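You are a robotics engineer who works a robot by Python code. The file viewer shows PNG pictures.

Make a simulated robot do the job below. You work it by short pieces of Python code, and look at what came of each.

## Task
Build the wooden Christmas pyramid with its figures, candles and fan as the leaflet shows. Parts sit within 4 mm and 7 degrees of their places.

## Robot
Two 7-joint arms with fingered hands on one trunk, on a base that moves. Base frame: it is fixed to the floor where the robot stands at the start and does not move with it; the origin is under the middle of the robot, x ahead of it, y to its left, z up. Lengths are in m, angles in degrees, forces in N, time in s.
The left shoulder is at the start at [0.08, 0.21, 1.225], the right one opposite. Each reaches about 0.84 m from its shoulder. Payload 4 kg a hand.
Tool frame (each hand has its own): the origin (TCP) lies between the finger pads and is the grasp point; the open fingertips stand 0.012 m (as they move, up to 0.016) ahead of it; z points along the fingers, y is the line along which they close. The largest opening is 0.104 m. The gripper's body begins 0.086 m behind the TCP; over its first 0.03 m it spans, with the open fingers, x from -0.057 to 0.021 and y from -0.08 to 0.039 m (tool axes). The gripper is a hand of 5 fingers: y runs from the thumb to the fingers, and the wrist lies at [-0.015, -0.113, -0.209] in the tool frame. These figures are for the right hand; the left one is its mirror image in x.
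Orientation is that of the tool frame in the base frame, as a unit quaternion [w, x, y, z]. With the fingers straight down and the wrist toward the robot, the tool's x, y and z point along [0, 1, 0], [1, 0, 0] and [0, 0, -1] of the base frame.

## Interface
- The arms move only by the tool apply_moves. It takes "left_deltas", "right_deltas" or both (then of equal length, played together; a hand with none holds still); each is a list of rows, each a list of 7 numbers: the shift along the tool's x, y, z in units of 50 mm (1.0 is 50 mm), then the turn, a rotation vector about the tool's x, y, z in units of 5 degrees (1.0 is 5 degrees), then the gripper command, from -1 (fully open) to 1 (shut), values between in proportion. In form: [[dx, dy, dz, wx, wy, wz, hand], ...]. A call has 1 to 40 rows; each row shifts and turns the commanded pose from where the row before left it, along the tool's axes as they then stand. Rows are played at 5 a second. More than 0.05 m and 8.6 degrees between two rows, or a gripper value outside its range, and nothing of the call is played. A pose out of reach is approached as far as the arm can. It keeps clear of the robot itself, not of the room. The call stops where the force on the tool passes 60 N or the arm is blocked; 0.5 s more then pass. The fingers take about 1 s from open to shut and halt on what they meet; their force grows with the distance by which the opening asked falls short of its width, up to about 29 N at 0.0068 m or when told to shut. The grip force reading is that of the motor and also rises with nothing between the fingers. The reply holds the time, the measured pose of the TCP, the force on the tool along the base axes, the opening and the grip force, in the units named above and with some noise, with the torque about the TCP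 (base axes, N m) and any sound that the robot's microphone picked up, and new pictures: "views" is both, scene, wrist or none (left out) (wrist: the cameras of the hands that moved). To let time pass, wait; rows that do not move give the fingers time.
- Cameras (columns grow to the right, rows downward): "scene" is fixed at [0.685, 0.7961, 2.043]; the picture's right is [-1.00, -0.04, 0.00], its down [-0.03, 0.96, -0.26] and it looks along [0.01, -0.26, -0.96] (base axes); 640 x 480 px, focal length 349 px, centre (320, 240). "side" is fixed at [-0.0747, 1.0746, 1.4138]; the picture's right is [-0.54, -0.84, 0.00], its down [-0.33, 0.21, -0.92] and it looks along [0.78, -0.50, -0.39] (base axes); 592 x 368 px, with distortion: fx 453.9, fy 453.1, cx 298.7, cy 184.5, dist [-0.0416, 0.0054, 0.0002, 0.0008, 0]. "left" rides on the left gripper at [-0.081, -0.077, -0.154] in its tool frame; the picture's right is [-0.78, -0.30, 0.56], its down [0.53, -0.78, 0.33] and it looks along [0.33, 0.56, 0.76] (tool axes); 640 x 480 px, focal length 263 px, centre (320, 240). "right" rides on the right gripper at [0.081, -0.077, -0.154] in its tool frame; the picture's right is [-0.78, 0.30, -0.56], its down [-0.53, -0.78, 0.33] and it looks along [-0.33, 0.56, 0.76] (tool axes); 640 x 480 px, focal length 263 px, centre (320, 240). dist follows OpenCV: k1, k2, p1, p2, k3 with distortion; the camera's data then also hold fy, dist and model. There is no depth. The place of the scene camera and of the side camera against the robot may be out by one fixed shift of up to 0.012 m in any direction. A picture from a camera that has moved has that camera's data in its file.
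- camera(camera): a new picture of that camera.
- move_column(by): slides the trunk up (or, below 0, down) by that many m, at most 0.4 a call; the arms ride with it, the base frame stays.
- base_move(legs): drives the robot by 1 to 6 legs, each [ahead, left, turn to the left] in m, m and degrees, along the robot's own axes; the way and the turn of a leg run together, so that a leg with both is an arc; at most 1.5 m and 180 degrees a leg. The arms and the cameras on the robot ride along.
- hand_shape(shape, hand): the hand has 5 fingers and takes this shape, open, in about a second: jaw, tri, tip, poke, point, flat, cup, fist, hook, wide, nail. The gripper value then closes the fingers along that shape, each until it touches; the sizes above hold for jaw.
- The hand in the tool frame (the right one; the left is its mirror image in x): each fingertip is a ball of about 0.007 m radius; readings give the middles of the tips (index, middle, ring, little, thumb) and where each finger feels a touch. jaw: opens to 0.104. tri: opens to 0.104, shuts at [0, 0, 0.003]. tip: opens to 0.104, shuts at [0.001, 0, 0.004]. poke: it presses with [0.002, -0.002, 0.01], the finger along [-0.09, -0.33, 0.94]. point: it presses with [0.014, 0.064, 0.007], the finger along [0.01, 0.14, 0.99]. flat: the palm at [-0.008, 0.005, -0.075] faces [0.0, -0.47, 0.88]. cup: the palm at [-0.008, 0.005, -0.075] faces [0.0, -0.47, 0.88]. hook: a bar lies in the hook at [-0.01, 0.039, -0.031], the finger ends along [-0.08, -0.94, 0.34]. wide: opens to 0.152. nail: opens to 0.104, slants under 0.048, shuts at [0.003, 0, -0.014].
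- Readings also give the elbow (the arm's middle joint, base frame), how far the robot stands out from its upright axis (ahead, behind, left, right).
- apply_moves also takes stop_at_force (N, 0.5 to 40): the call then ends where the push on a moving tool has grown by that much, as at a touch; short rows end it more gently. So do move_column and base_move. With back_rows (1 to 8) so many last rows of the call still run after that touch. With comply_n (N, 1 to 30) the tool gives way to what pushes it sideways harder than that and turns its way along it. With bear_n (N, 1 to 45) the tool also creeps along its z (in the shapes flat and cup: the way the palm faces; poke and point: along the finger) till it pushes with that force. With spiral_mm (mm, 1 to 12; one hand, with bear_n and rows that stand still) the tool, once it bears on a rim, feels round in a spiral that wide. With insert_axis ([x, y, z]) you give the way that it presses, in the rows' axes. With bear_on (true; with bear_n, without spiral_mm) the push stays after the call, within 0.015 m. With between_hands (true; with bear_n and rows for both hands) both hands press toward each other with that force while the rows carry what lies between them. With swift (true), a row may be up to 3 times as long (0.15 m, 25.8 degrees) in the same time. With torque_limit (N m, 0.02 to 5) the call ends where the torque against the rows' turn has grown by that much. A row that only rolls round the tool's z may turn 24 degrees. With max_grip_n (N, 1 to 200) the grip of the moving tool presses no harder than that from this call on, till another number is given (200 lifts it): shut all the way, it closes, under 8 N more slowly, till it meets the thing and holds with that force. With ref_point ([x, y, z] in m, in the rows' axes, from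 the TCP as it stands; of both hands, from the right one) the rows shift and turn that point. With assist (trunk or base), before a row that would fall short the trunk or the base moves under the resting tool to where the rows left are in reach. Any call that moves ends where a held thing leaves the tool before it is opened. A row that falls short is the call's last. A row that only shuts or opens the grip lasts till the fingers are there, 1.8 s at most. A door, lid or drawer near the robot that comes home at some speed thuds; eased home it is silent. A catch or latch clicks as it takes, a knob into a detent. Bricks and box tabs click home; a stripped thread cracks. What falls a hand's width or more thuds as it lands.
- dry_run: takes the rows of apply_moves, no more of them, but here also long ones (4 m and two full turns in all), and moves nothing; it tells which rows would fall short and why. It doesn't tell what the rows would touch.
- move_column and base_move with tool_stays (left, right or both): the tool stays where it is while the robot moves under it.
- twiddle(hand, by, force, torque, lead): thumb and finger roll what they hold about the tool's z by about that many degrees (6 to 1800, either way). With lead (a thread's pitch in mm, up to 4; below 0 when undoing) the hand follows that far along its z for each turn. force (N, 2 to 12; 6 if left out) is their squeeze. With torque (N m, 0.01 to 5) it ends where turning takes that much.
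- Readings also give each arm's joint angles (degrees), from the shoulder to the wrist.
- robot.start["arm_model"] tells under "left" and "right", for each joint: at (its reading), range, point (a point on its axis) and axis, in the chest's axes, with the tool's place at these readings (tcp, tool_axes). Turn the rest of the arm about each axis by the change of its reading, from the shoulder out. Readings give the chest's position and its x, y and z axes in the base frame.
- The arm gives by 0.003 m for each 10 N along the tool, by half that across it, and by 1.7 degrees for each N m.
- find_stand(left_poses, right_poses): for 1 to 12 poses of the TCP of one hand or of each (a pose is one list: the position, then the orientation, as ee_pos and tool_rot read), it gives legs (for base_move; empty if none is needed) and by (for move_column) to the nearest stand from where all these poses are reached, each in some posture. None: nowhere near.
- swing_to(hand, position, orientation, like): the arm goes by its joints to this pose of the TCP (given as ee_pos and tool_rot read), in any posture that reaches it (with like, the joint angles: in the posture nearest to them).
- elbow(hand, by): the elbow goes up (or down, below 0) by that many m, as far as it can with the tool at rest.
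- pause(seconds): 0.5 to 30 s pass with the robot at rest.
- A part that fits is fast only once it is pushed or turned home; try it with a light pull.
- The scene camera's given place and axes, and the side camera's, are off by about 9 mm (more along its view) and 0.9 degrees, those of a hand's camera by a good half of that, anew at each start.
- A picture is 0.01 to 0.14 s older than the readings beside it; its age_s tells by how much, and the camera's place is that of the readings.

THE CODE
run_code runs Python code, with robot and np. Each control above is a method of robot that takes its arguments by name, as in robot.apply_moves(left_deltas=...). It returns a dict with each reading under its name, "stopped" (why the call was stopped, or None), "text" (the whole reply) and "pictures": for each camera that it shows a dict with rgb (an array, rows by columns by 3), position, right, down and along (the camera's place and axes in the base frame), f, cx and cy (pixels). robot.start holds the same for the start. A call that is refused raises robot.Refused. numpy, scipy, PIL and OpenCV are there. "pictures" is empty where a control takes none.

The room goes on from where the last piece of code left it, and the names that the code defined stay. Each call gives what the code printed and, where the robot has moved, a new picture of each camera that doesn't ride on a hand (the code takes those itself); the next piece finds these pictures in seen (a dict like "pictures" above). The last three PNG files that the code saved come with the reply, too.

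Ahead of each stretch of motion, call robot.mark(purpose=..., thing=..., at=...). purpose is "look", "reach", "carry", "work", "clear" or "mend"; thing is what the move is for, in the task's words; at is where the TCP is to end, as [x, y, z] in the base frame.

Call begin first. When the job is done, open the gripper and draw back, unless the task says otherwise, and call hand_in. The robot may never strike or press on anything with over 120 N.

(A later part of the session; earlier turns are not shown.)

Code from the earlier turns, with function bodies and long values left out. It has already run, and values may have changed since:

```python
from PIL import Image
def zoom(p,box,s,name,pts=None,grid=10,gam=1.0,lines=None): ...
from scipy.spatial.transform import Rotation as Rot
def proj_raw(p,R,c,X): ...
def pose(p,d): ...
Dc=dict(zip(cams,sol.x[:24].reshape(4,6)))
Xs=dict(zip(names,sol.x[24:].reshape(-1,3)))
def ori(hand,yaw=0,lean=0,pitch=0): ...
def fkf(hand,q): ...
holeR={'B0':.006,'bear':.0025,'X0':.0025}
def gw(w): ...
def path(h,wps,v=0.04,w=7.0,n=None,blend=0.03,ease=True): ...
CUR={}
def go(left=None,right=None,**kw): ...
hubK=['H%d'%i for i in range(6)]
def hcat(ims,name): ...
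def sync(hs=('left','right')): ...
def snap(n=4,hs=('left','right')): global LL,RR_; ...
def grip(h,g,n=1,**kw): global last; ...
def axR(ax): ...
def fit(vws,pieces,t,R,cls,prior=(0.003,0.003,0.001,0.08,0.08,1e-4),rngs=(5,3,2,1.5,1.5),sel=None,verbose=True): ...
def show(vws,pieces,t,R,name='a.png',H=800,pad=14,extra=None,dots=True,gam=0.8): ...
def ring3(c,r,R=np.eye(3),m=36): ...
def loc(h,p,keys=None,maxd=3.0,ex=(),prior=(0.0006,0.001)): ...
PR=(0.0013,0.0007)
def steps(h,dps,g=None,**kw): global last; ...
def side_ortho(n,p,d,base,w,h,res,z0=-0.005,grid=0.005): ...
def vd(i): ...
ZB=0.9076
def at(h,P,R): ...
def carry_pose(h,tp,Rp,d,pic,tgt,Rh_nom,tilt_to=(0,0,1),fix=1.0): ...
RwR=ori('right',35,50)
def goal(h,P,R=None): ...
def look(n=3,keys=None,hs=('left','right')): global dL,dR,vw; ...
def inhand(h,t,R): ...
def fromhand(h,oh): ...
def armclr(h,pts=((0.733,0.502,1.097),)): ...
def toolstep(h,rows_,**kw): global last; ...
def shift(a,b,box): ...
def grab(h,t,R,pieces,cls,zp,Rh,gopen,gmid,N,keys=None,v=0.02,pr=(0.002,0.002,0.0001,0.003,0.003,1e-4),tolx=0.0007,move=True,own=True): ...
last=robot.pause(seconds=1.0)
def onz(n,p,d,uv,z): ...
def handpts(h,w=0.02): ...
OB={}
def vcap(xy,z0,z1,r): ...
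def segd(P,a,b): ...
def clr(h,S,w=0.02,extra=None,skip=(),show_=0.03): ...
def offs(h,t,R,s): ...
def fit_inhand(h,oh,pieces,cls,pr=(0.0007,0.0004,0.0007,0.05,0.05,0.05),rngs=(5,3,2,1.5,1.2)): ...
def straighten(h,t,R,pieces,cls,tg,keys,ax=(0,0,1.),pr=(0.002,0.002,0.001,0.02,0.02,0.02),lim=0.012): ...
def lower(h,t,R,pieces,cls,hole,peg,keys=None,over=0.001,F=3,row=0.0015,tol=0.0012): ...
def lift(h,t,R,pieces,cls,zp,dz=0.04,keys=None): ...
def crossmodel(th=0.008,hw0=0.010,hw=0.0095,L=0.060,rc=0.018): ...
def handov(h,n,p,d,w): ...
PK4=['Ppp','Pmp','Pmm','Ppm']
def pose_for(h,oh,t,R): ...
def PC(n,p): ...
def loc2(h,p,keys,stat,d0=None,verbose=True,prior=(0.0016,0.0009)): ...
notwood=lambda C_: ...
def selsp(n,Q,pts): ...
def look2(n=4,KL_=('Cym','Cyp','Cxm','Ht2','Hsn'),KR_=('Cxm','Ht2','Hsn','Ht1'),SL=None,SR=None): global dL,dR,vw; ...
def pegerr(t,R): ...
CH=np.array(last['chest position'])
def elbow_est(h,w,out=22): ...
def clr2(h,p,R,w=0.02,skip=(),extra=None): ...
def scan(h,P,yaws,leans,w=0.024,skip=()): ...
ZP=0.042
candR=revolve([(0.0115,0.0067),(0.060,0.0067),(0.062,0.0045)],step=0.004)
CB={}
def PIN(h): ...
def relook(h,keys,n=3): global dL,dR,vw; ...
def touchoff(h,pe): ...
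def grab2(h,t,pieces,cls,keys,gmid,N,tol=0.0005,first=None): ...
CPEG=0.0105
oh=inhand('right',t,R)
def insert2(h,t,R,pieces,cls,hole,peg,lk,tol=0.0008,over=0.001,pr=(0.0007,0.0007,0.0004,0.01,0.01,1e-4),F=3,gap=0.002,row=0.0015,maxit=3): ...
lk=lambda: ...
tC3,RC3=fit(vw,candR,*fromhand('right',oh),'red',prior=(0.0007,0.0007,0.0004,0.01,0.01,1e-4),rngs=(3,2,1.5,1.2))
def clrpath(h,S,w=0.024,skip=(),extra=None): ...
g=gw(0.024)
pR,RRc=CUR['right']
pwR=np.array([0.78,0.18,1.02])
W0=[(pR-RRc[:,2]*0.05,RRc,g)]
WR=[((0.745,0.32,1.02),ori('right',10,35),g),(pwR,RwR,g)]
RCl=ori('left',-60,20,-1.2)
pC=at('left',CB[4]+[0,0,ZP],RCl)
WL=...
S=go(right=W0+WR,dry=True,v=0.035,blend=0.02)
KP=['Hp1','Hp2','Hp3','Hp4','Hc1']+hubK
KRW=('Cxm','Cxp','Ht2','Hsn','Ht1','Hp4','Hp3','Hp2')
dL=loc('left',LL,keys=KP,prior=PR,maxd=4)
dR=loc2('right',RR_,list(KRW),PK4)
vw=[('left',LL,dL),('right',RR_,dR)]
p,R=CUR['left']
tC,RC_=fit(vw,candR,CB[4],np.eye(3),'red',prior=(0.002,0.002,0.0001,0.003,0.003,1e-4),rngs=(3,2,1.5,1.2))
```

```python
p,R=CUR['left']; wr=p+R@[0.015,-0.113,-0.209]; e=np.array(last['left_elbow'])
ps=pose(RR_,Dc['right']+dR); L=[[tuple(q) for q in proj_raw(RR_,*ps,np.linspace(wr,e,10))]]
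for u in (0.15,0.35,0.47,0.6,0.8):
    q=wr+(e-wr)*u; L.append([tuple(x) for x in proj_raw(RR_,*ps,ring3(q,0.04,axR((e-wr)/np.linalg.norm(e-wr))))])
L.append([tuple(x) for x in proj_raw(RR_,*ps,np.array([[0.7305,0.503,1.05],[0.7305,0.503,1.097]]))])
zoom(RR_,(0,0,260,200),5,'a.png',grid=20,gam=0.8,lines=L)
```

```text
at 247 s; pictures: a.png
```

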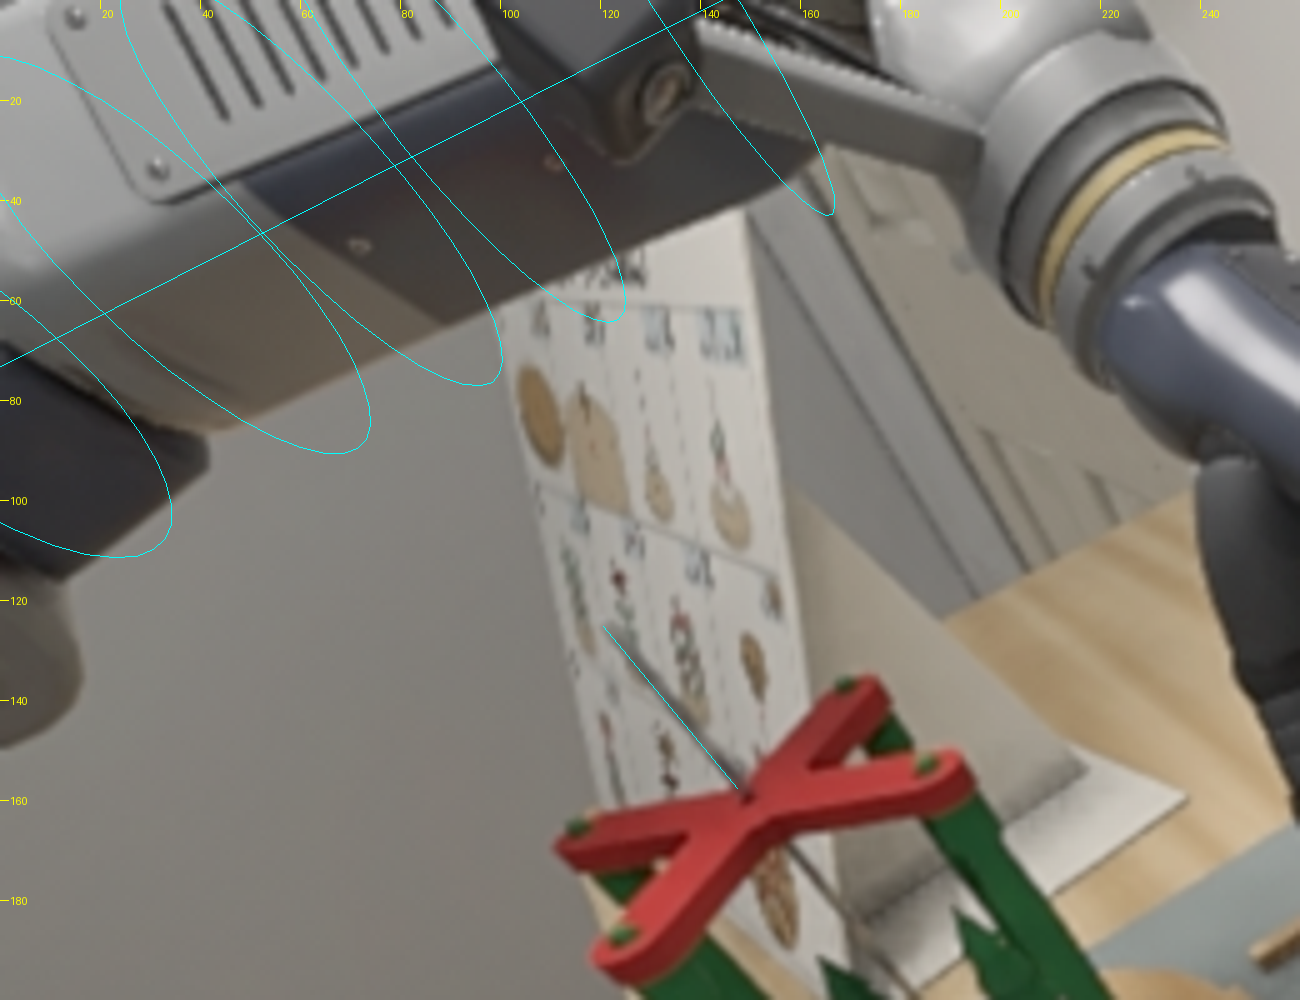

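```python
CB[4]=tC
pg,Rg=goal('left',tC+[0,0,ZP],RCl); print(pg-CUR['left'][0])
r=go(left=[(pg,Rg,gw(0.023))],v=0.018); armclr('left',pts=((0.7305,0.503,1.097),))
tC2,RC2=grab2('left',tC,candR,'red',KP,gw(0.0195),7)
```

```text
[-0.0017 -0.     -0.0527]
left t 248.5 p [0.8575 0.3564 0.953 ] F [0.5, 0.2, 0.3] T [0.0, -0.04, 0.04] w 0.0246 gf 0.1 q [  6  51 -39  39  71 -69 -46]
  > left joints allow a turn about the tool's z of: [20.0, -130.0]
left elbow [0.5869 0.601  1.1605] wrist [0.874 0.5   1.193] dist to [0.7305 0.503  1.097 ] 0.093 u 0.52
left loc ['Hp1', 'Hp2', 'Hc1', 'H2', 'H3', 'H4', 'H5'] rms 0.19 tcp shift mm [ 0.42 -0.04  0.24] rot [-0.01 -0.01  0.04]
fit t [0.8582 0.3548 0.9076] tilt(deg x,y) [0.02 0.01] yaw -0.00 sd [0.18 0.2  0.1 ] [0.11 0.11 0.01] n [65] bias [0.2]
axis in tool [-0.342  0.02  -0.94 ] pinch at s=42.7 mm y 1.45 perp -0.24 perp dir [-0.94  0.    0.34]
left t 249.2 p [0.8584 0.3559 0.9508] F [0.1, -0.3, 0.7] T [0.01, -0.02, -0.01] w 0.0225 gf 6.9 q [  6  51 -39  39  71 -69 -46]
  > left joints allow a turn about the tool's z of: [20.0, -130.0]
left loc ['Hp1', 'Hp2', 'Hc1', 'H2', 'H3', 'H4', 'H5'] rms 0.25 tcp shift mm [ 0.39 -1.37  1.95] rot [-0.01 -0.02  0.04]
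fit t [0.8581 0.355  0.9076] tilt(deg x,y) [0.01 0.01] yaw -0.00 sd [0.21 0.22 0.1 ] [0.11 0.11 0.01] n [52] bias [0.2]
axis in tool [-0.342  0.02  -0.94 ] pinch at s=42.2 mm y -0.82 perp -0.45 perp dir [-0.94  0.    0.34]
left t 250.3 p [0.8588 0.3559 0.9518] F [-0.1, 0.0, 0.4] T [0.01, -0.03, -0.02] w 0.0129 gf 5.6 q [  6  51 -39  38  71 -69 -46]
  > left_mean force: [0.01, -0.23, -0.08]
  > left_touch: [[-0.0005, 0.0066, 0.0027], -, -, -, [0.001, -0.0071, 0.0019]]
  > right_mean force: [-0.31, 0.06, -0.11]
  > left joints allow a turn about the tool's z of: [20.0, -130.0]
  tips [[-0.0011, 0.0118, 0.0044], [0.0003, -0.0121, 0.0017]]
left loc ['Hp1', 'Hp2', 'Hc1', 'H1', 'H2', 'H3', 'H4', 'H5'] rms 0.19 tcp shift mm [ 0.44 -0.72  1.01] rot [-0.   -0.01  0.03]
fit t [0.8584 0.3549 0.9076] tilt(deg x,y) [ 1.79 -0.56] yaw 0.01 sd [0.32 0.33 0.2 ] [0.39 0.4  0.01] n [47] bias [0.26]
axis in tool [-0.321  0.044 -0.946] pinch at s=42.2 mm y 0.73 perp -0.80 perp dir [-0.95  0.    0.32]
touch says perp -1.56
at 250 s; pictures: scene, side, a.png
```

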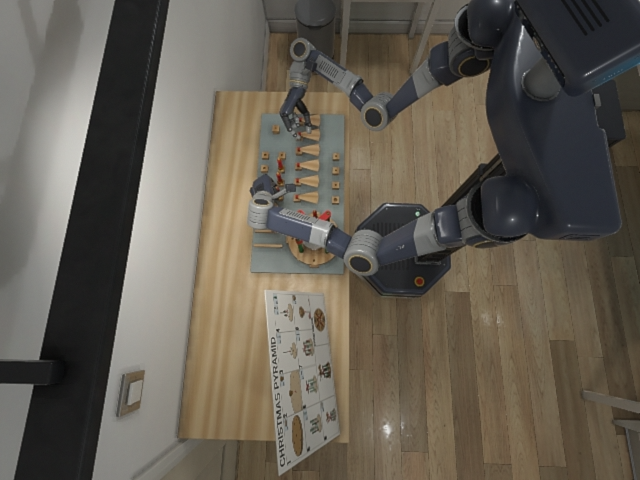

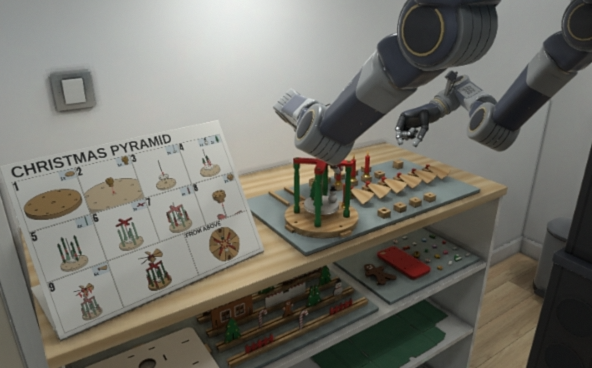

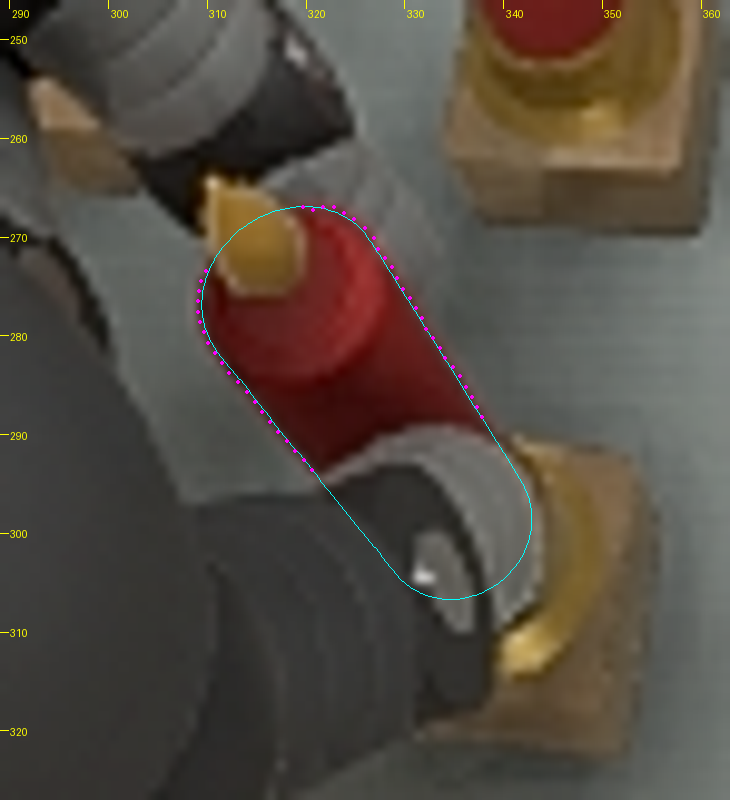

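```python
OB.pop('cand4')
robot.mark(purpose='carry',thing='second candle',at=[0.8044,0.5043,0.953])
oh=inhand('left',tC2,RC2)
r=steps('left',[[0,0,z] for z in (0.003,0.007,0.012,0.012,0.006)])
snap(4); dL=loc('left',LL,keys=KP,prior=PR,maxd=4); dR=loc2('right',RR_,list(KRW),PK4,dR); vw=[('left',LL,dL),('right',RR_,dR)]
t,R=fit(vw,candR,*fromhand('left',oh),'red',prior=(0.001,0.001,0.0005,0.03,0.03,1e-4),rngs=(3,2,1.5,1.2)); q,pe,a,sa=offs('left',t,R,0); touchoff('left',pe)
oh=inhand('left',t,R)
show(vw,candR,t,R,pad=30)
hcat([side_ortho('right',RR_,dR,t,0.05,0.05,0.00008,z0=-0.028)],'b.png')
pH,RH=carry_pose('left',t,R,dL,LL,Xs['Cxp']+[0,0,CPEG+0.005],ori('left',-82,20,-1.2)); print(pH)
ex=(oh[0]+np.linspace(-0.005,0.075,17)[:,None]*oh[1][:,2],np.r_[0.004,0.0105,0.008,[0.007]*11,[0.003]*3])
W=[((0.866,0.43,0.995),ori('left',-70,20,-1.2),1.0),((0.845,0.492,0.992),RH,1.0),(pH+[0.008,-0.001,0.008],RH,1.0),(pH,RH,1.0)]
S=go(left=W,dry=True,v=0.018,w=4,blend=0.02); clrpath('left',S['left'],w=0.012,extra=ex)
```

```text
left t 251.7 p [0.8579 0.3557 0.9923] F [0.3, 0.8, 1.3] T [-0.03, -0.01, -0.01] w 0.0118 gf 6.7 q [  8  53 -41  45  71 -72 -40]
  > left_touch: [[0.0004, 0.0068, 0.0031], -, -, -, [0.0016, -0.0064, 0.0019]]
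  > left joints allow a turn about the tool's z of: [30.0, -130.0]
left loc ['Hp1', 'Hp2', 'Hc1', 'H0', 'H1', 'H2', 'H3', 'H4', 'H5'] rms 0.12 tcp shift mm [ 1.01 -0.33  1.28] rot [ 0.   -0.01  0.01]
right loc ['Cxm', 'Cxp', 'Ht2', 'Hsn', 'Ht1', 'Hp4', 'Hp3', 'Pmm', 'Ppm'] rms 1.3 sd tcp shift mm [ 1.5  -1.43  0.68] rot [-0.    0.02  0.11]
fit t [0.8583 0.3553 0.9484] tilt(deg x,y) [ 1.36 -0.56] yaw 0.10 sd [0.31 0.42 0.24] [0.5  0.38 0.01] n [46, 66] bias [ 0.24 -0.07]
axis in tool [-0.327  0.04  -0.944] pinch at s=42.2 mm y 0.55 perp -0.81 perp dir [-0.94  0.    0.33]
touch says perp -2.73
[0.8032 0.5052 0.9669]
12 rows; every row is in reach
left fingertips at the last pose, as now bent (base frame): [[0.804, 0.493, 0.964], [0.831, 0.513, 1.019], [0.849, 0.518, 1.021], [0.861, 0.521, 1.021], [0.802, 0.517, 0.964]]
left [(32, 'cand3'), (45, 'rod'), (54, 'rod'), (59, 'crossB'), (63, 'crossB'), (65, 'Ppm'), (58, 'leafle'), (48, 'leafle'), (38, 'leafle'), (30, 'leafle'), (20, 'Ppp'), (14, 'Ppp')]
at 252 s; pictures: scene, side, a.png, b.png
```

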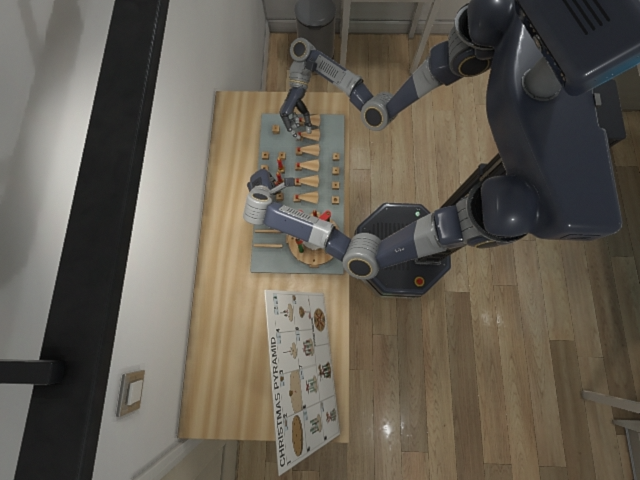

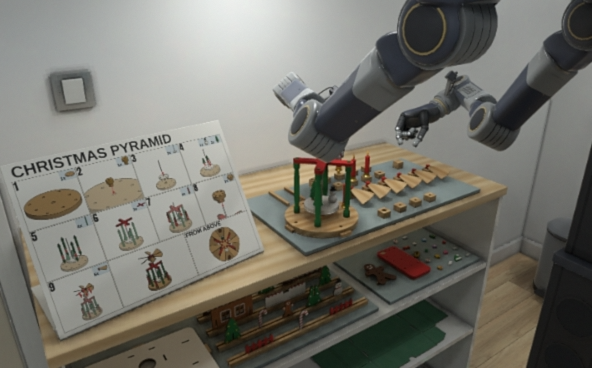

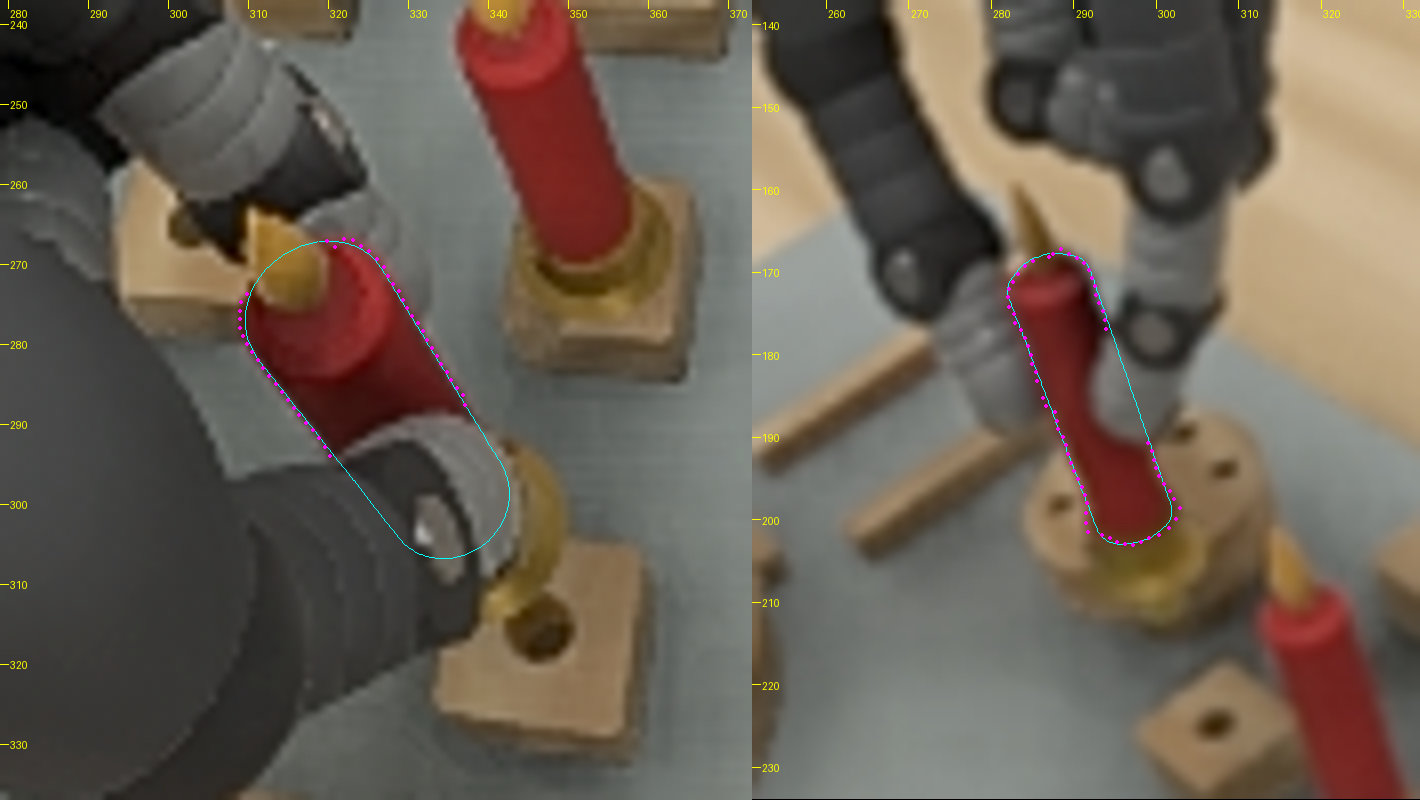

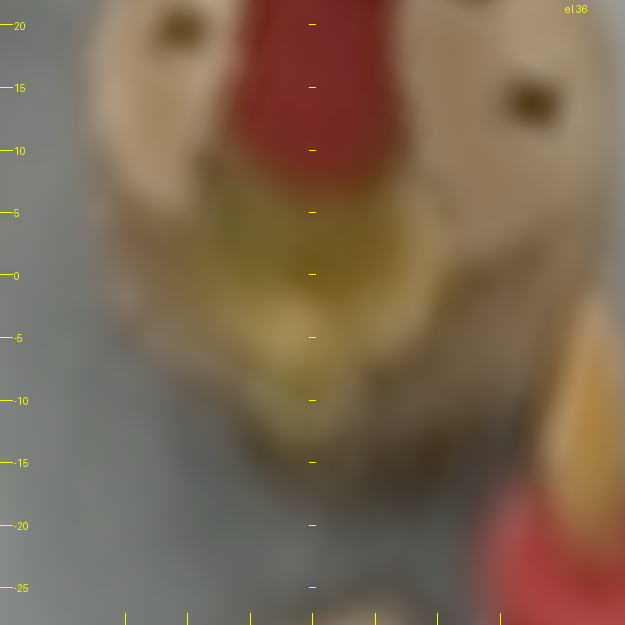

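```python
def PIN(h): return np.array([-0.00075,-0.0003,0.0040]) if h=='right' else np.array([0.0002,0.0002,0.004])
Lold=LL
r=go(left=W,v=0.015,w=3.5,blend=0.02); assert not r['stopped']
Xs['Hc4']=np.array([0.8582,0.3549,ZB]); holeR['Hc4']=0.004
lk=lambda:look2(4,KL_=('Cxm','Cyp','Hc4','Hp4','Hp3','Hp2','Ht2','Hsn','Ht1')+tuple(hubK),KR_=('Cxm','Ht2','Hsn','Ht1','Hp4','Hp3','Hc4'))
lk(); armclr('left',pts=((0.7305,0.503,1.097),(0.842,0.705,1.145)))
tC3,RC3=fit(vw,candR,*fromhand('left',oh),'red',prior=(0.001,0.001,0.0005,0.02,0.02,1e-4),rngs=(3,2,1.5,1.2)); q,pe,a,sa=offs('left',tC3,RC3,0); touchoff('left',pe)
print('peg tip - hole',(tC3-CPEG*RC3[:,2]-Xs['Cxp'])*1000)
show(vw,candR,tC3,RC3,pad=30,extra=[ring3(Xs['Cxp'],0.004,np.eye(3))])
hcat([Image.fromarray(LL['rgb']),Image.fromarray(RR_['rgb'])],'b.png')
```

```text
left t 254.8 p [0.8059 0.5063 0.9662] F [0.1, -0.4, -0.9] T [0.01, -0.01, 0.0] w 0.0118 gf 7.0 q [ 23  52 -43  42  75 -94 -72]
  > left_touch: [[0.0, 0.0071, 0.0033], -, -, -, [0.0014, -0.0061, 0.0019]]
  > left joints allow a turn about the tool's z of: [20.0, -200.0]
left loc ['Cxm', 'Cyp', 'Hp2', 'Ht2', 'Hsn', 'Ht1', 'Pmp', 'Pmm'] rms 1.9 sd tcp shift mm [-0.97 -0.13  1.87] rot [ 0.09 -0.05  0.06]
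right loc ['Cxm', 'Ht2', 'Hsn', 'Ht1', 'Hp4', 'Hp3', 'Hc4', 'Pmm', 'Ppm'] rms 1.2 sd tcp shift mm [-0.61 -0.46  0.19] rot [0.02 0.04 0.07]
left elbow [0.5659 0.6688 1.1593] wrist [0.871 0.637 1.154] dist to [0.7305 0.503  1.097 ] 0.159 u 0.59
left elbow [0.5659 0.6688 1.1593] wrist [0.871 0.637 1.154] dist to [0.842 0.705 1.145] 0.065 u 0.88
fit t [0.8053 0.5054 0.9227] tilt(deg x,y) [ 0.16 -0.31] yaw -22.48 sd [0.33 0.61 0.29] [0.69 0.38 0.01] n [46, 31] bias [ 0.24 -0.1 ]
axis in tool [-0.326  0.044 -0.944] pinch at s=41.5 mm y 0.71 perp -1.44 perp dir [-0.95  0.    0.33]
touch says perp -2.93
peg tip - hole [0.7937 1.1977 4.7508]
at 255 s; pictures: scene, side, a.png, b.png
```

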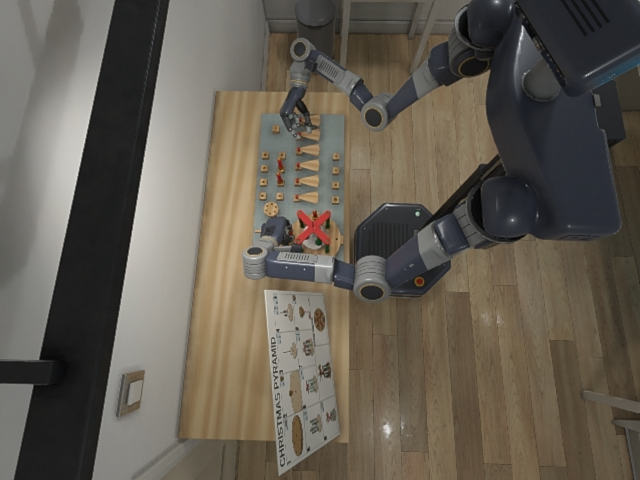

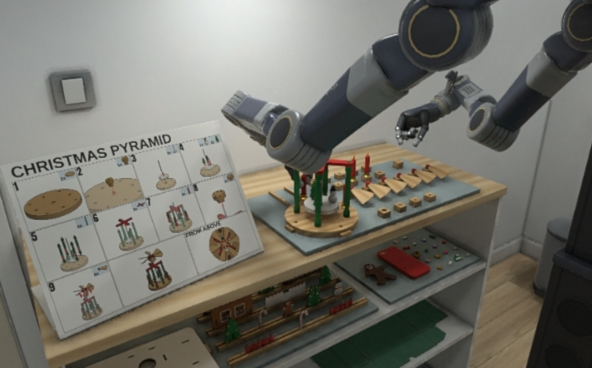

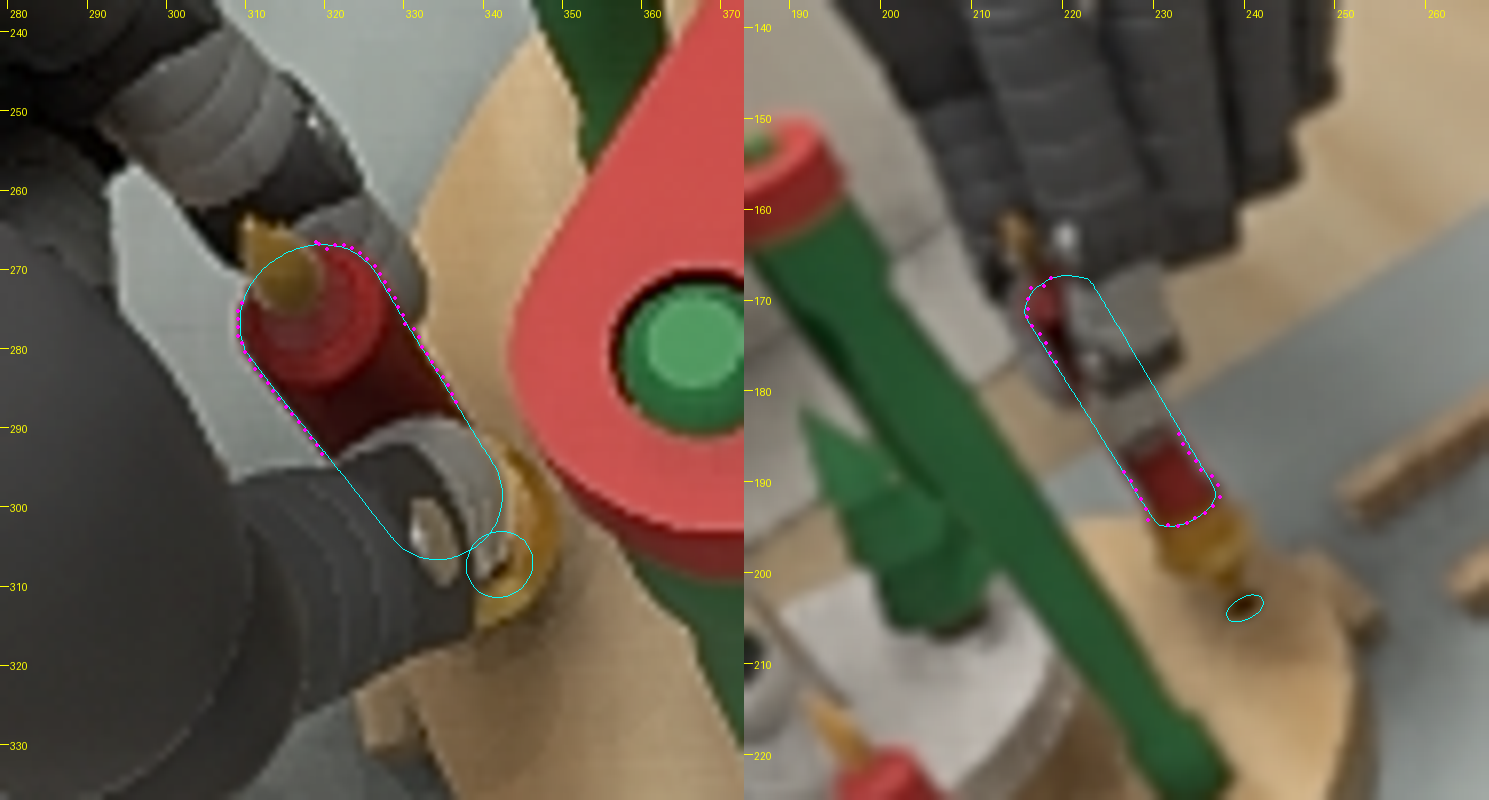

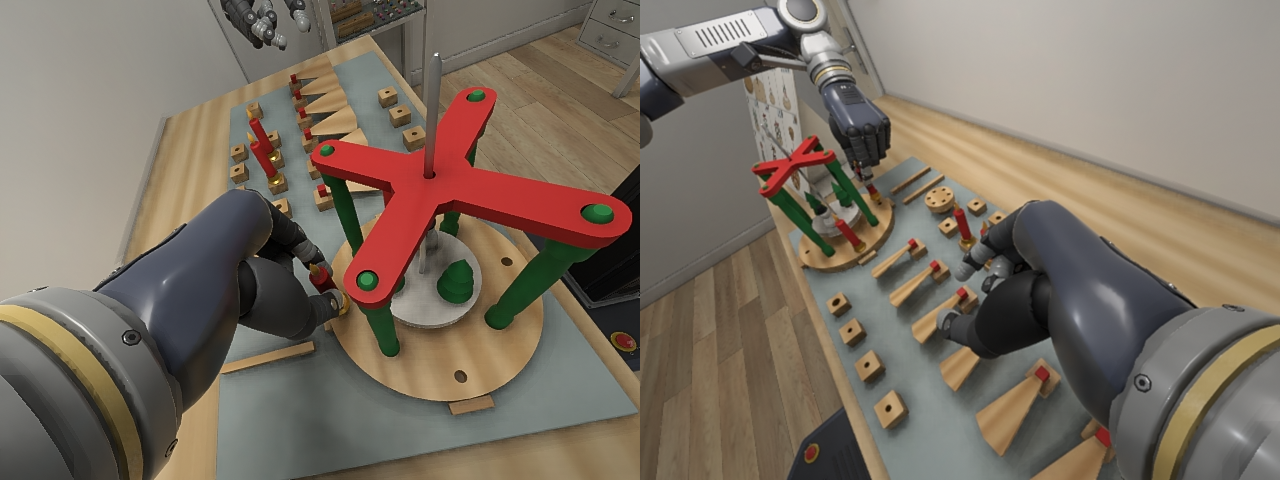

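```python
import inspect
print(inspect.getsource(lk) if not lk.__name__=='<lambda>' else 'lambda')
robot.mark(purpose='carry',thing='candle',at=[0.8051,0.5051,0.950])
tC3,RC3=insert2('left',tC3,RC3,candR,'red',Xs['Cxp'],CPEG,lk,gap=0.002)
print(tC3,RC3[:,2]); print(last['text'][:1500])
```

```text
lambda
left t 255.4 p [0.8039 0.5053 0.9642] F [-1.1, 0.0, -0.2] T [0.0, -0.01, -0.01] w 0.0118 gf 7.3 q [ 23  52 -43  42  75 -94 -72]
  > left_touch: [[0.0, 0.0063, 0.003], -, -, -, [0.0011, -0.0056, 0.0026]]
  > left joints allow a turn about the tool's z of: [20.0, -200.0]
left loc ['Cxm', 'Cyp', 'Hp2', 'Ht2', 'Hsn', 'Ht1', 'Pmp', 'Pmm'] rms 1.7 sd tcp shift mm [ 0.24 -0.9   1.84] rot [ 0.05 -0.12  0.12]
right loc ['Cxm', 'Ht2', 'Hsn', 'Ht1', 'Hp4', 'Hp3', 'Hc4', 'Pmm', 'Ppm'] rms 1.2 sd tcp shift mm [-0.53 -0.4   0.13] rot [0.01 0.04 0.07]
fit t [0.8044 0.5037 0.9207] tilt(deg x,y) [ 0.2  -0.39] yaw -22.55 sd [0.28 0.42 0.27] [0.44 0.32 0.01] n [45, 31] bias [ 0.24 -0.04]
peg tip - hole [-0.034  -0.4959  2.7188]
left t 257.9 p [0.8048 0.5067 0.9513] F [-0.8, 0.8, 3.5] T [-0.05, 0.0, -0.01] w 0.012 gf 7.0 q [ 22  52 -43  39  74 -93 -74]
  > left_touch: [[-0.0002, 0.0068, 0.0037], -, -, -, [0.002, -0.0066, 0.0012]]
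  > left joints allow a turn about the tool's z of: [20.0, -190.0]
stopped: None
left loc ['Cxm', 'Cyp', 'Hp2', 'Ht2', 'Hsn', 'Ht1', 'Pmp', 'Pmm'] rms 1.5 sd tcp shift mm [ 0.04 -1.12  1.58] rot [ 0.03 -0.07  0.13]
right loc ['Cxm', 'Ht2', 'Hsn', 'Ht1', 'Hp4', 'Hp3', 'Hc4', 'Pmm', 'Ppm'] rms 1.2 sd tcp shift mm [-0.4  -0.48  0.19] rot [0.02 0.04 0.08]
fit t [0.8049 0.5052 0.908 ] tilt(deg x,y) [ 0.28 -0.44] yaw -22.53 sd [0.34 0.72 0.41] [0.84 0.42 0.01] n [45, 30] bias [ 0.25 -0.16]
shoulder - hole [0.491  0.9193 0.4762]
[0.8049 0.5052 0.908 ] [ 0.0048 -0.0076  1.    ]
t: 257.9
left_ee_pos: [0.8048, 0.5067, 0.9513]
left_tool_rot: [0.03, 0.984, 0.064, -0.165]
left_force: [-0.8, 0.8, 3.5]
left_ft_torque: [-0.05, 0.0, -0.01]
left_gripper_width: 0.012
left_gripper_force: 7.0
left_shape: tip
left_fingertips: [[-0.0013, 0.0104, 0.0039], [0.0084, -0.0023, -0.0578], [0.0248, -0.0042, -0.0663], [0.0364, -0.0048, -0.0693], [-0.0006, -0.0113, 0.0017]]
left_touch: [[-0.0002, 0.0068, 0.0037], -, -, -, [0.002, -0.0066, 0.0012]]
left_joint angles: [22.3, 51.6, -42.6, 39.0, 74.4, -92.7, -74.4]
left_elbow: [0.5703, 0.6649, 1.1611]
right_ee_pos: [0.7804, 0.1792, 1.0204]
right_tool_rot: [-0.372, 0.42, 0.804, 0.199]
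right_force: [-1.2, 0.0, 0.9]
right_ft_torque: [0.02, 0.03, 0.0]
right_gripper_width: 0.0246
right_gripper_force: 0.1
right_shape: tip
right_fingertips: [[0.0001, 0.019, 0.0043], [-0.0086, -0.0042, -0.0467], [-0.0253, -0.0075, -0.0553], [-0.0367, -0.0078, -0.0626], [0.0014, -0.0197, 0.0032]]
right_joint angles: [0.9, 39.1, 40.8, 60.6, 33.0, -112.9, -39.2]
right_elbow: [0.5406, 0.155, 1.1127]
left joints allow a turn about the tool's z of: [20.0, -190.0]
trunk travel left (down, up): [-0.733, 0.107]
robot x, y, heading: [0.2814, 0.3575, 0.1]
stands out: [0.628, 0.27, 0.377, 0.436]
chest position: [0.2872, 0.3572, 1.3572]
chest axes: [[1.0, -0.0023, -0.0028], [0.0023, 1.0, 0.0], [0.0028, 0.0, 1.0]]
at 258 s; pictures: scene, side, a.png
```

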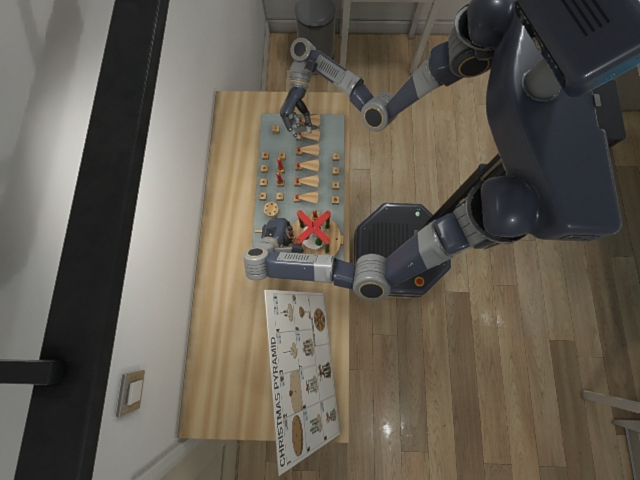

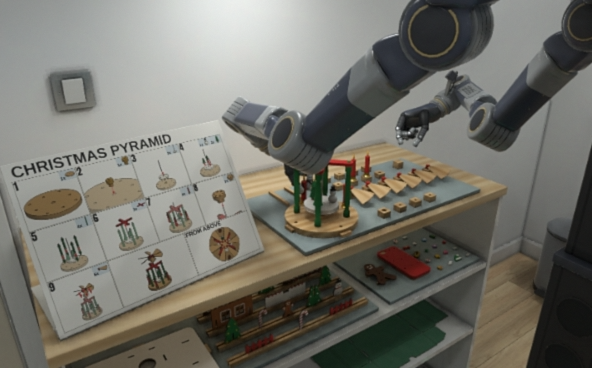

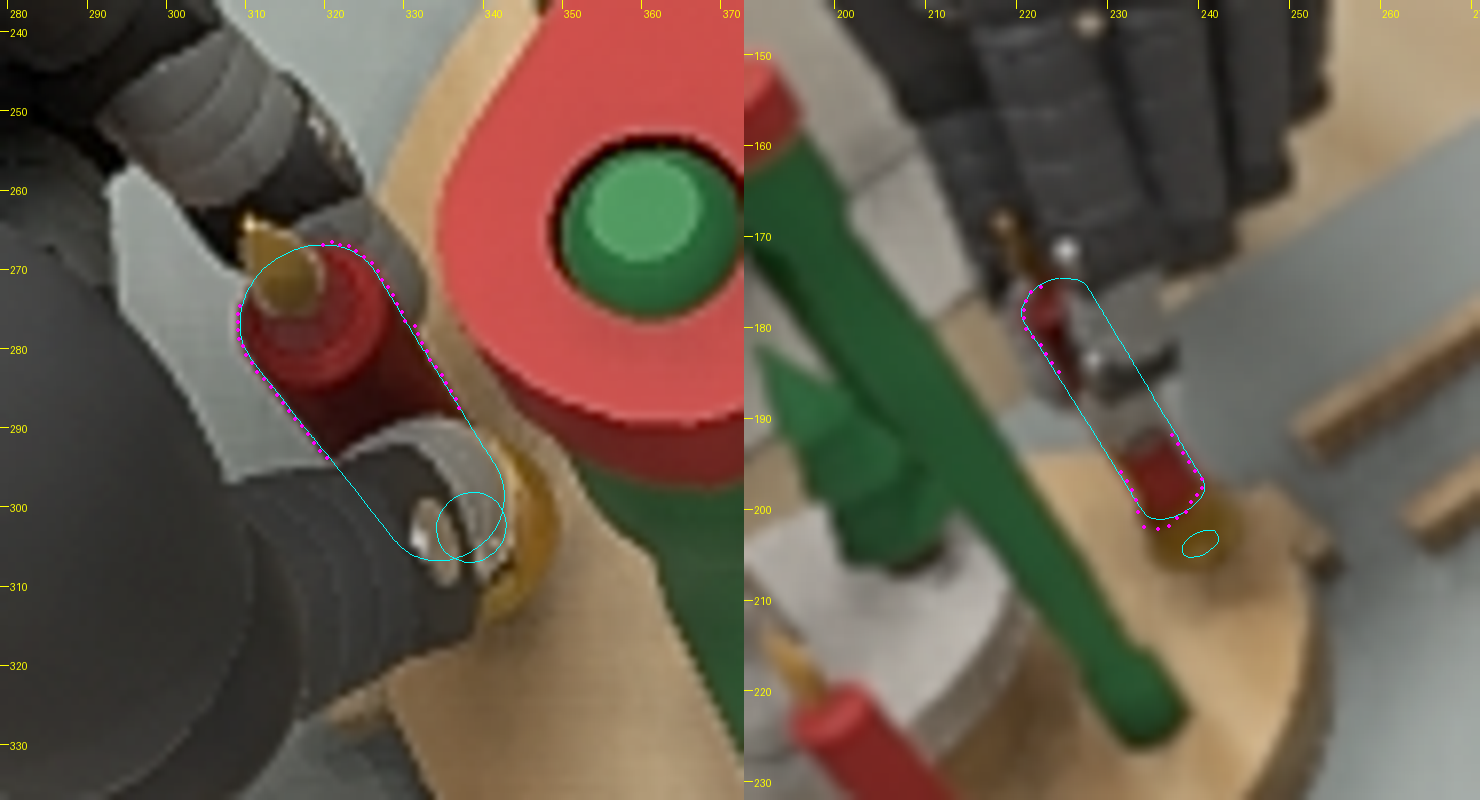

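```python
sync(); OB['Cxp']=vcap(Xs['Cxp'],0.9075,0.986,0.007)
p0,R0=CUR['left']; g24=gw(0.024)
scan('left',CB[3]+[0,0,ZP],[-40,-25,-10,5],[15,20,25],skip=('cand3',))
scan('left',Xs['Cyp']+[0,0,ZP],[-20,-10,0,10,20],[15,20,25,30])
Rg=ori('left',-10,20,-1.2); ph=at('left',CB[3]+[0,0,ZP],Rg)-Rg[:,2]*0.055
wp=[(p0-R0[:,2]*0.055,R0,g24),(np.array([0.845,0.43,1.035]),ori('left',-55,20,-1.2),g24),(ph,Rg,g24)]
S=go(left=wp,dry=True,v=0.035); clrpath('left',S['left']); print(ph)
```

```text
lean 15  -40:   3 rod     m 51  |  -25:  14 rod     m 59  |  -10:  34 rod     m 59  |    5:  38 cand2   m 54 
 lean 20  -40:  -4 rod     m 48  |  -25:   2 rod     m 58  |  -10:  22 rod     m 62  |    5:  35 crossA  m 58 
 lean 25  -40:  -9 rod     m 44  |  -25:  -8 rod     m 56  |  -10:  10 rod     m 64  |    5:  29 crossA  m 62 
 lean 15  -20:   2 Ppp     m 34  |  -10:  10 Ppp     m 38  |    0:  17 Ppp     m 42  |   10:  12 Pmp     m 39  |   20:   4 Pmp     m 38 
 lean 20  -20:   5 Ppp     m 33  |  -10:  13 Ppp     m 36  |    0:  19 Ppp     m 41  |   10:  15 Pmp     m 41  |   20:   8 Pmp     m 38 
 lean 25  -20:   9 Ppp     m 31  |  -10:  15 Ppp     m 35  |    0:  18 leaflet m 40  |   10:  15 leaflet m 43  |   20:  11 Pmp     m 39 
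 lean 30  -20:  11 Ppp     m 30  |  -10:  13 leaflet m 34  |    0:  11 leaflet m 39  |   10:   8 leaflet m 45  |   20:  13 Pmp     m 41 
14 rows; every row is in reach
left fingertips at the last pose, as now bent (base frame): [[0.872, 0.318, 1.0], [0.863, 0.35, 1.055], [0.864, 0.368, 1.057], [0.865, 0.381, 1.056], [0.85, 0.322, 1.002]]
left [(1, 'Cxp'), (8, 'Cxp'), (15, 'Cxp'), (22, 'Cxp'), (38, 'Cxp'), (35, 'crossB'), (34, 'crossB'), (34, 'crossB'), (36, 'crossB'), (43, 'crossB'), (39, 'rod'), (30, 'cand3'), (20, 'cand3'), (17, 'cand3')]
[0.8614 0.323  1.0051]
at 258 s; pictures: scene, side
```

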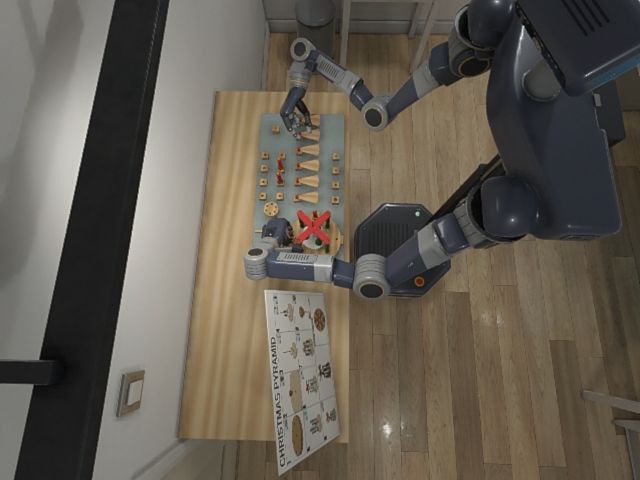

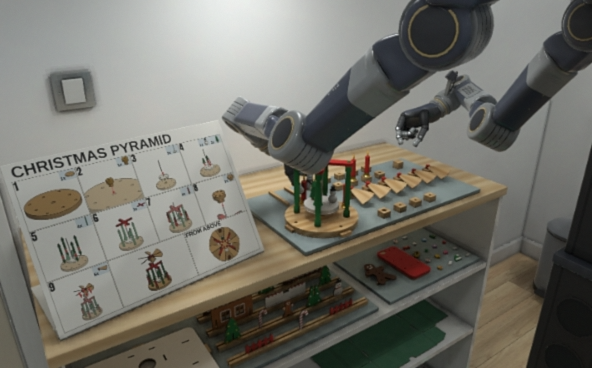

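```python
robot.mark(purpose='clear',thing='candle',at=(p0-R0[:,2]*0.055).round(4).tolist())
grip('left',g24,1)
Rg=ori('left',-3,20,-1.2); ph=at('left',CB[3]+[0,0,ZP],Rg)-Rg[:,2]*0.05
sync(); p0,R0=CUR['left']
wp=[(p0-R0[:,2]*0.055,R0,g24),(np.array([0.845,0.43,1.035]),ori('left',-50,20,-1.2),g24),(ph,Rg,g24)]
S={'left':path('left',wp,0.035)}; clrpath('left',S['left'])
robot.mark(purpose='reach',thing='candle',at=at('left',CB[3]+[0,0,ZP],Rg).round(4).tolist())
go(left=wp,v=0.035); armclr('left')
KC=KP+['Hc4']
look(4,KC)
t,R=fit(vw,candR,CB[3],np.eye(3),'red',prior=(0.002,0.002,0.0001,0.002,0.002,1e-4),rngs=(4,3,2,1.5,1.2)); tK=t.copy()
show(vw,candR,t,R,pad=40)
```

```text
left t 259.4 p [0.8046 0.5053 0.9509] F [-0.5, 0.5, -0.5] T [0.03, 0.01, -0.01] w 0.0262 gf 0.1 q [ 22  52 -43  39  74 -93 -74]
  > left_mean force: [0.06, 0.07, 0.88]
  > right_mean force: [0.08, -0.03, 0.02]
  > left joints allow a turn about the tool's z of: [20.0, -190.0]
  tips [[0.0003, 0.019, 0.0038], [-0.0015, -0.0187, 0.0026]]
left [(2, 'Cxp'), (8, 'Cxp'), (14, 'Cxp'), (19, 'Cxp'), (31, 'Cxp'), (34, 'crossB'), (31, 'crossB'), (31, 'crossB'), (30, 'crossB'), (34, 'crossB'), (43, 'rod'), (37, 'rod'), (28, 'cand3'), (17, 'cand3'), (13, 'cand3')]
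left t 262.8 p [0.859  0.3223 1.0006] F [-0.8, 0.1, -0.4] T [-0.04, 0.0, 0.0] w 0.027 gf 0.1 q [  6  34 -43  78  15 -61  43]
  > left joints allow a turn about the tool's z of: [110.0, -110.0]
left elbow [0.5196 0.5937 1.1005] wrist [0.87  0.636 1.139] dist to [0.733 0.502 1.097] 0.119 u 0.56
left loc ['Hp1', 'Hp2', 'Hp3', 'Hc1'] rms 0.17 tcp shift mm [ 0.39 -0.88 -0.25] rot [-0.  0. -0.]
right loc ['Hp3', 'Hp4', 'H0', 'H1', 'H2', 'Hc4'] rms 0.15 tcp shift mm [ 0.82 -0.8   0.  ] rot [-0.01 -0.01  0.01]
fit t [0.8595 0.3032 0.9076] tilt(deg x,y) [-0.01  0.01] yaw 0.00 sd [0.12 0.11 0.1 ] [0.11 0.11 0.01] n [65, 69] bias [ 0.11 -0.15]
at 263 s; pictures: scene, side, a.png
```

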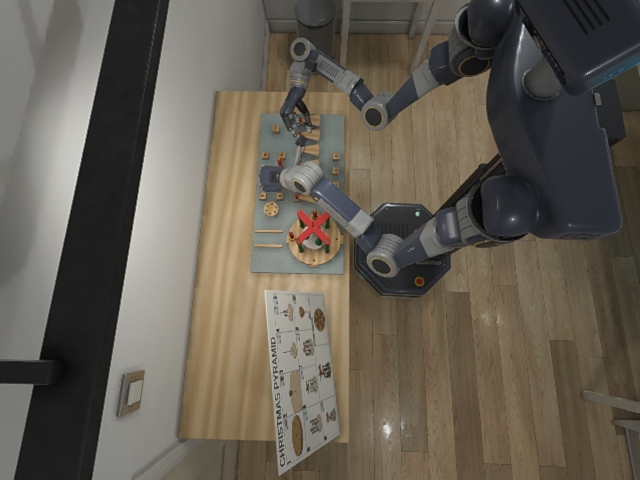

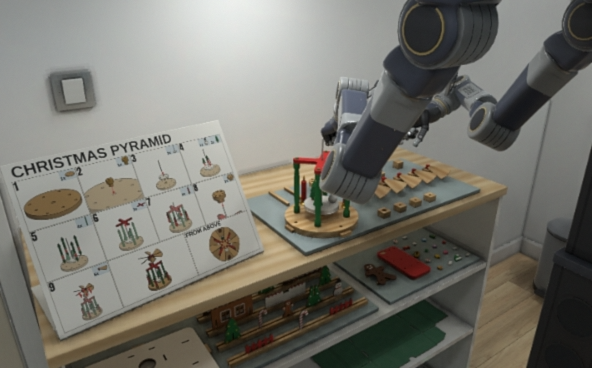

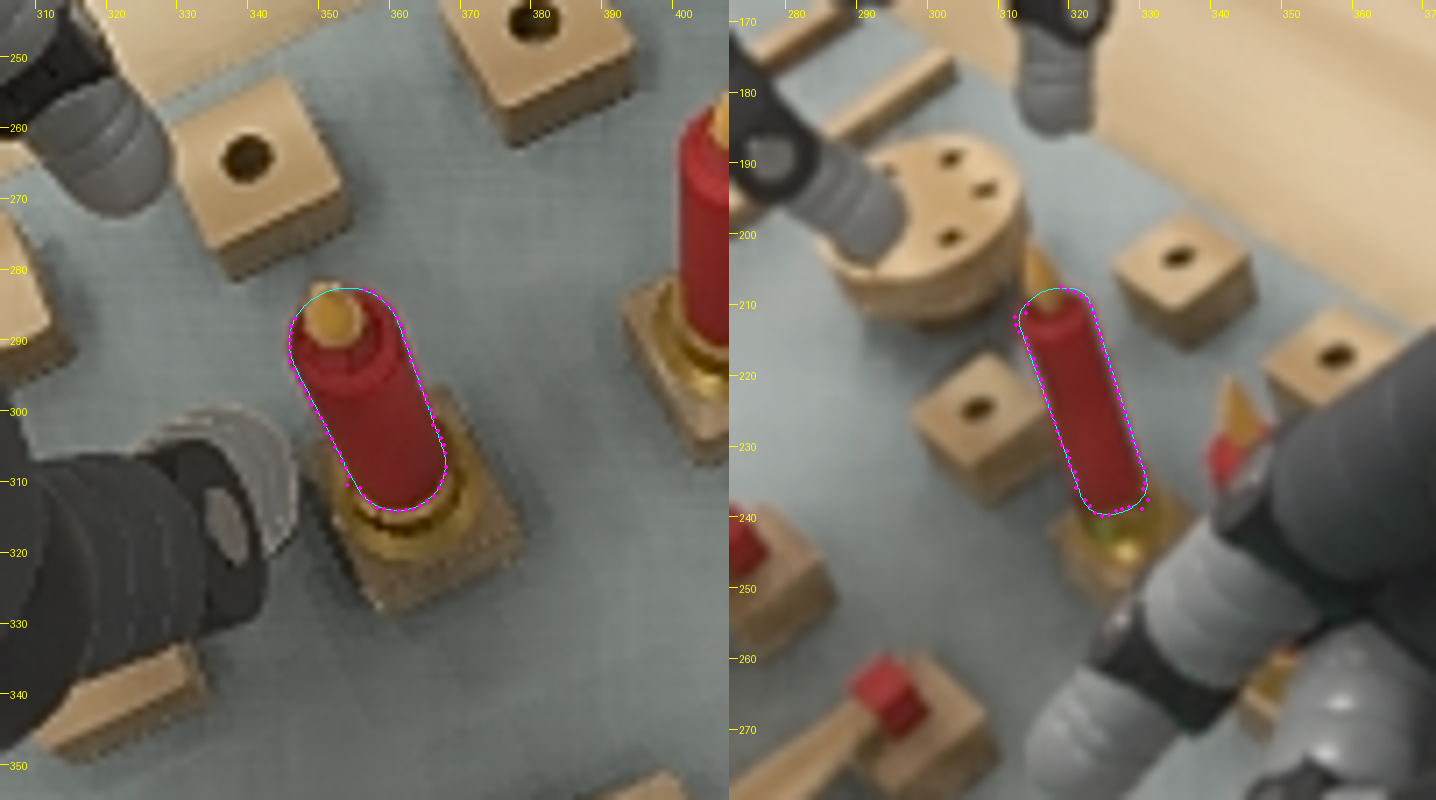

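```python
sync(); armclr('left',[(0.7305,0.503,1.0975),(0.6886,0.4597,1.05),(0.6871,0.5446,1.05),(0.7738,0.4613,1.05)])
p,R=CUR['left']; wr=p+R@[0.015,-0.113,-0.209]; print(elbow_est('left',wr), last['left_elbow'], last['left_joint angles'])
pg,Rg2=goal('left',tK+[0,0,ZP],Rg); print(pg)
# min-norm continuation of joints
def ikc(h,p,R,q):
    q=np.array(q,float)
    for i in range(30):
        pc,Rc,pts,axs=fkf(h,q); e=np.r_[p-pc,0.3*Rot.from_matrix(R@Rc.T).as_rotvec()]
        J=np.vstack([np.cross(axs,pc-pts).T,0.3*axs.T]); dq=J.T@np.linalg.solve(J@J.T+1e-5*np.eye(6),e); dq*=min(1,0.1/np.abs(dq).max()); q+=np.degrees(dq)
    return q,pts+CH
q,pts=ikc('left',pg-CH,Rg,last['left_joint angles']); print(q,pts.round(3))
for X in [(0.7305,0.503,1.0975),(0.6886,0.4597,1.05),(0.6871,0.5446,1.05)]: print(segd(np.array([X]),pts[3],pts[5]))
```

```text
left elbow [0.5196 0.5937 1.1005] wrist [0.746 0.414 1.189] dist to [0.7305 0.503  1.0975] 0.091 u 0.70
left elbow [0.5196 0.5937 1.1005] wrist [0.746 0.414 1.189] dist to [0.6886 0.4597 1.05  ] 0.111 u 0.63
left elbow [0.5196 0.5937 1.1005] wrist [0.746 0.414 1.189] dist to [0.6871 0.5446 1.05  ] 0.116 u 0.46
left elbow [0.5196 0.5937 1.1005] wrist [0.746 0.414 1.189] dist to [0.7738 0.4613 1.05  ] 0.142 u 0.84
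[0.5186 0.5877 1.0989] [0.5196, 0.5937, 1.1005] [5.6, 34.2, -42.6, 77.9, 14.6, -61.4, 42.7]
[0.8588 0.3053 0.9537]
[  2.3006  33.258  -43.4218  69.4055  12.7638 -53.1149  44.7658] [[0.363 0.565 1.429]
 [0.363 0.565 1.359]
 [0.413 0.567 1.284]
 [0.515 0.585 1.101]
 [0.585 0.521 1.127]
 [0.746 0.396 1.143]
 [0.788 0.375 1.091]]
[0.0804]
[0.0811]
[0.1061]
at 263 s; pictures: none, as the robot has not moved
```

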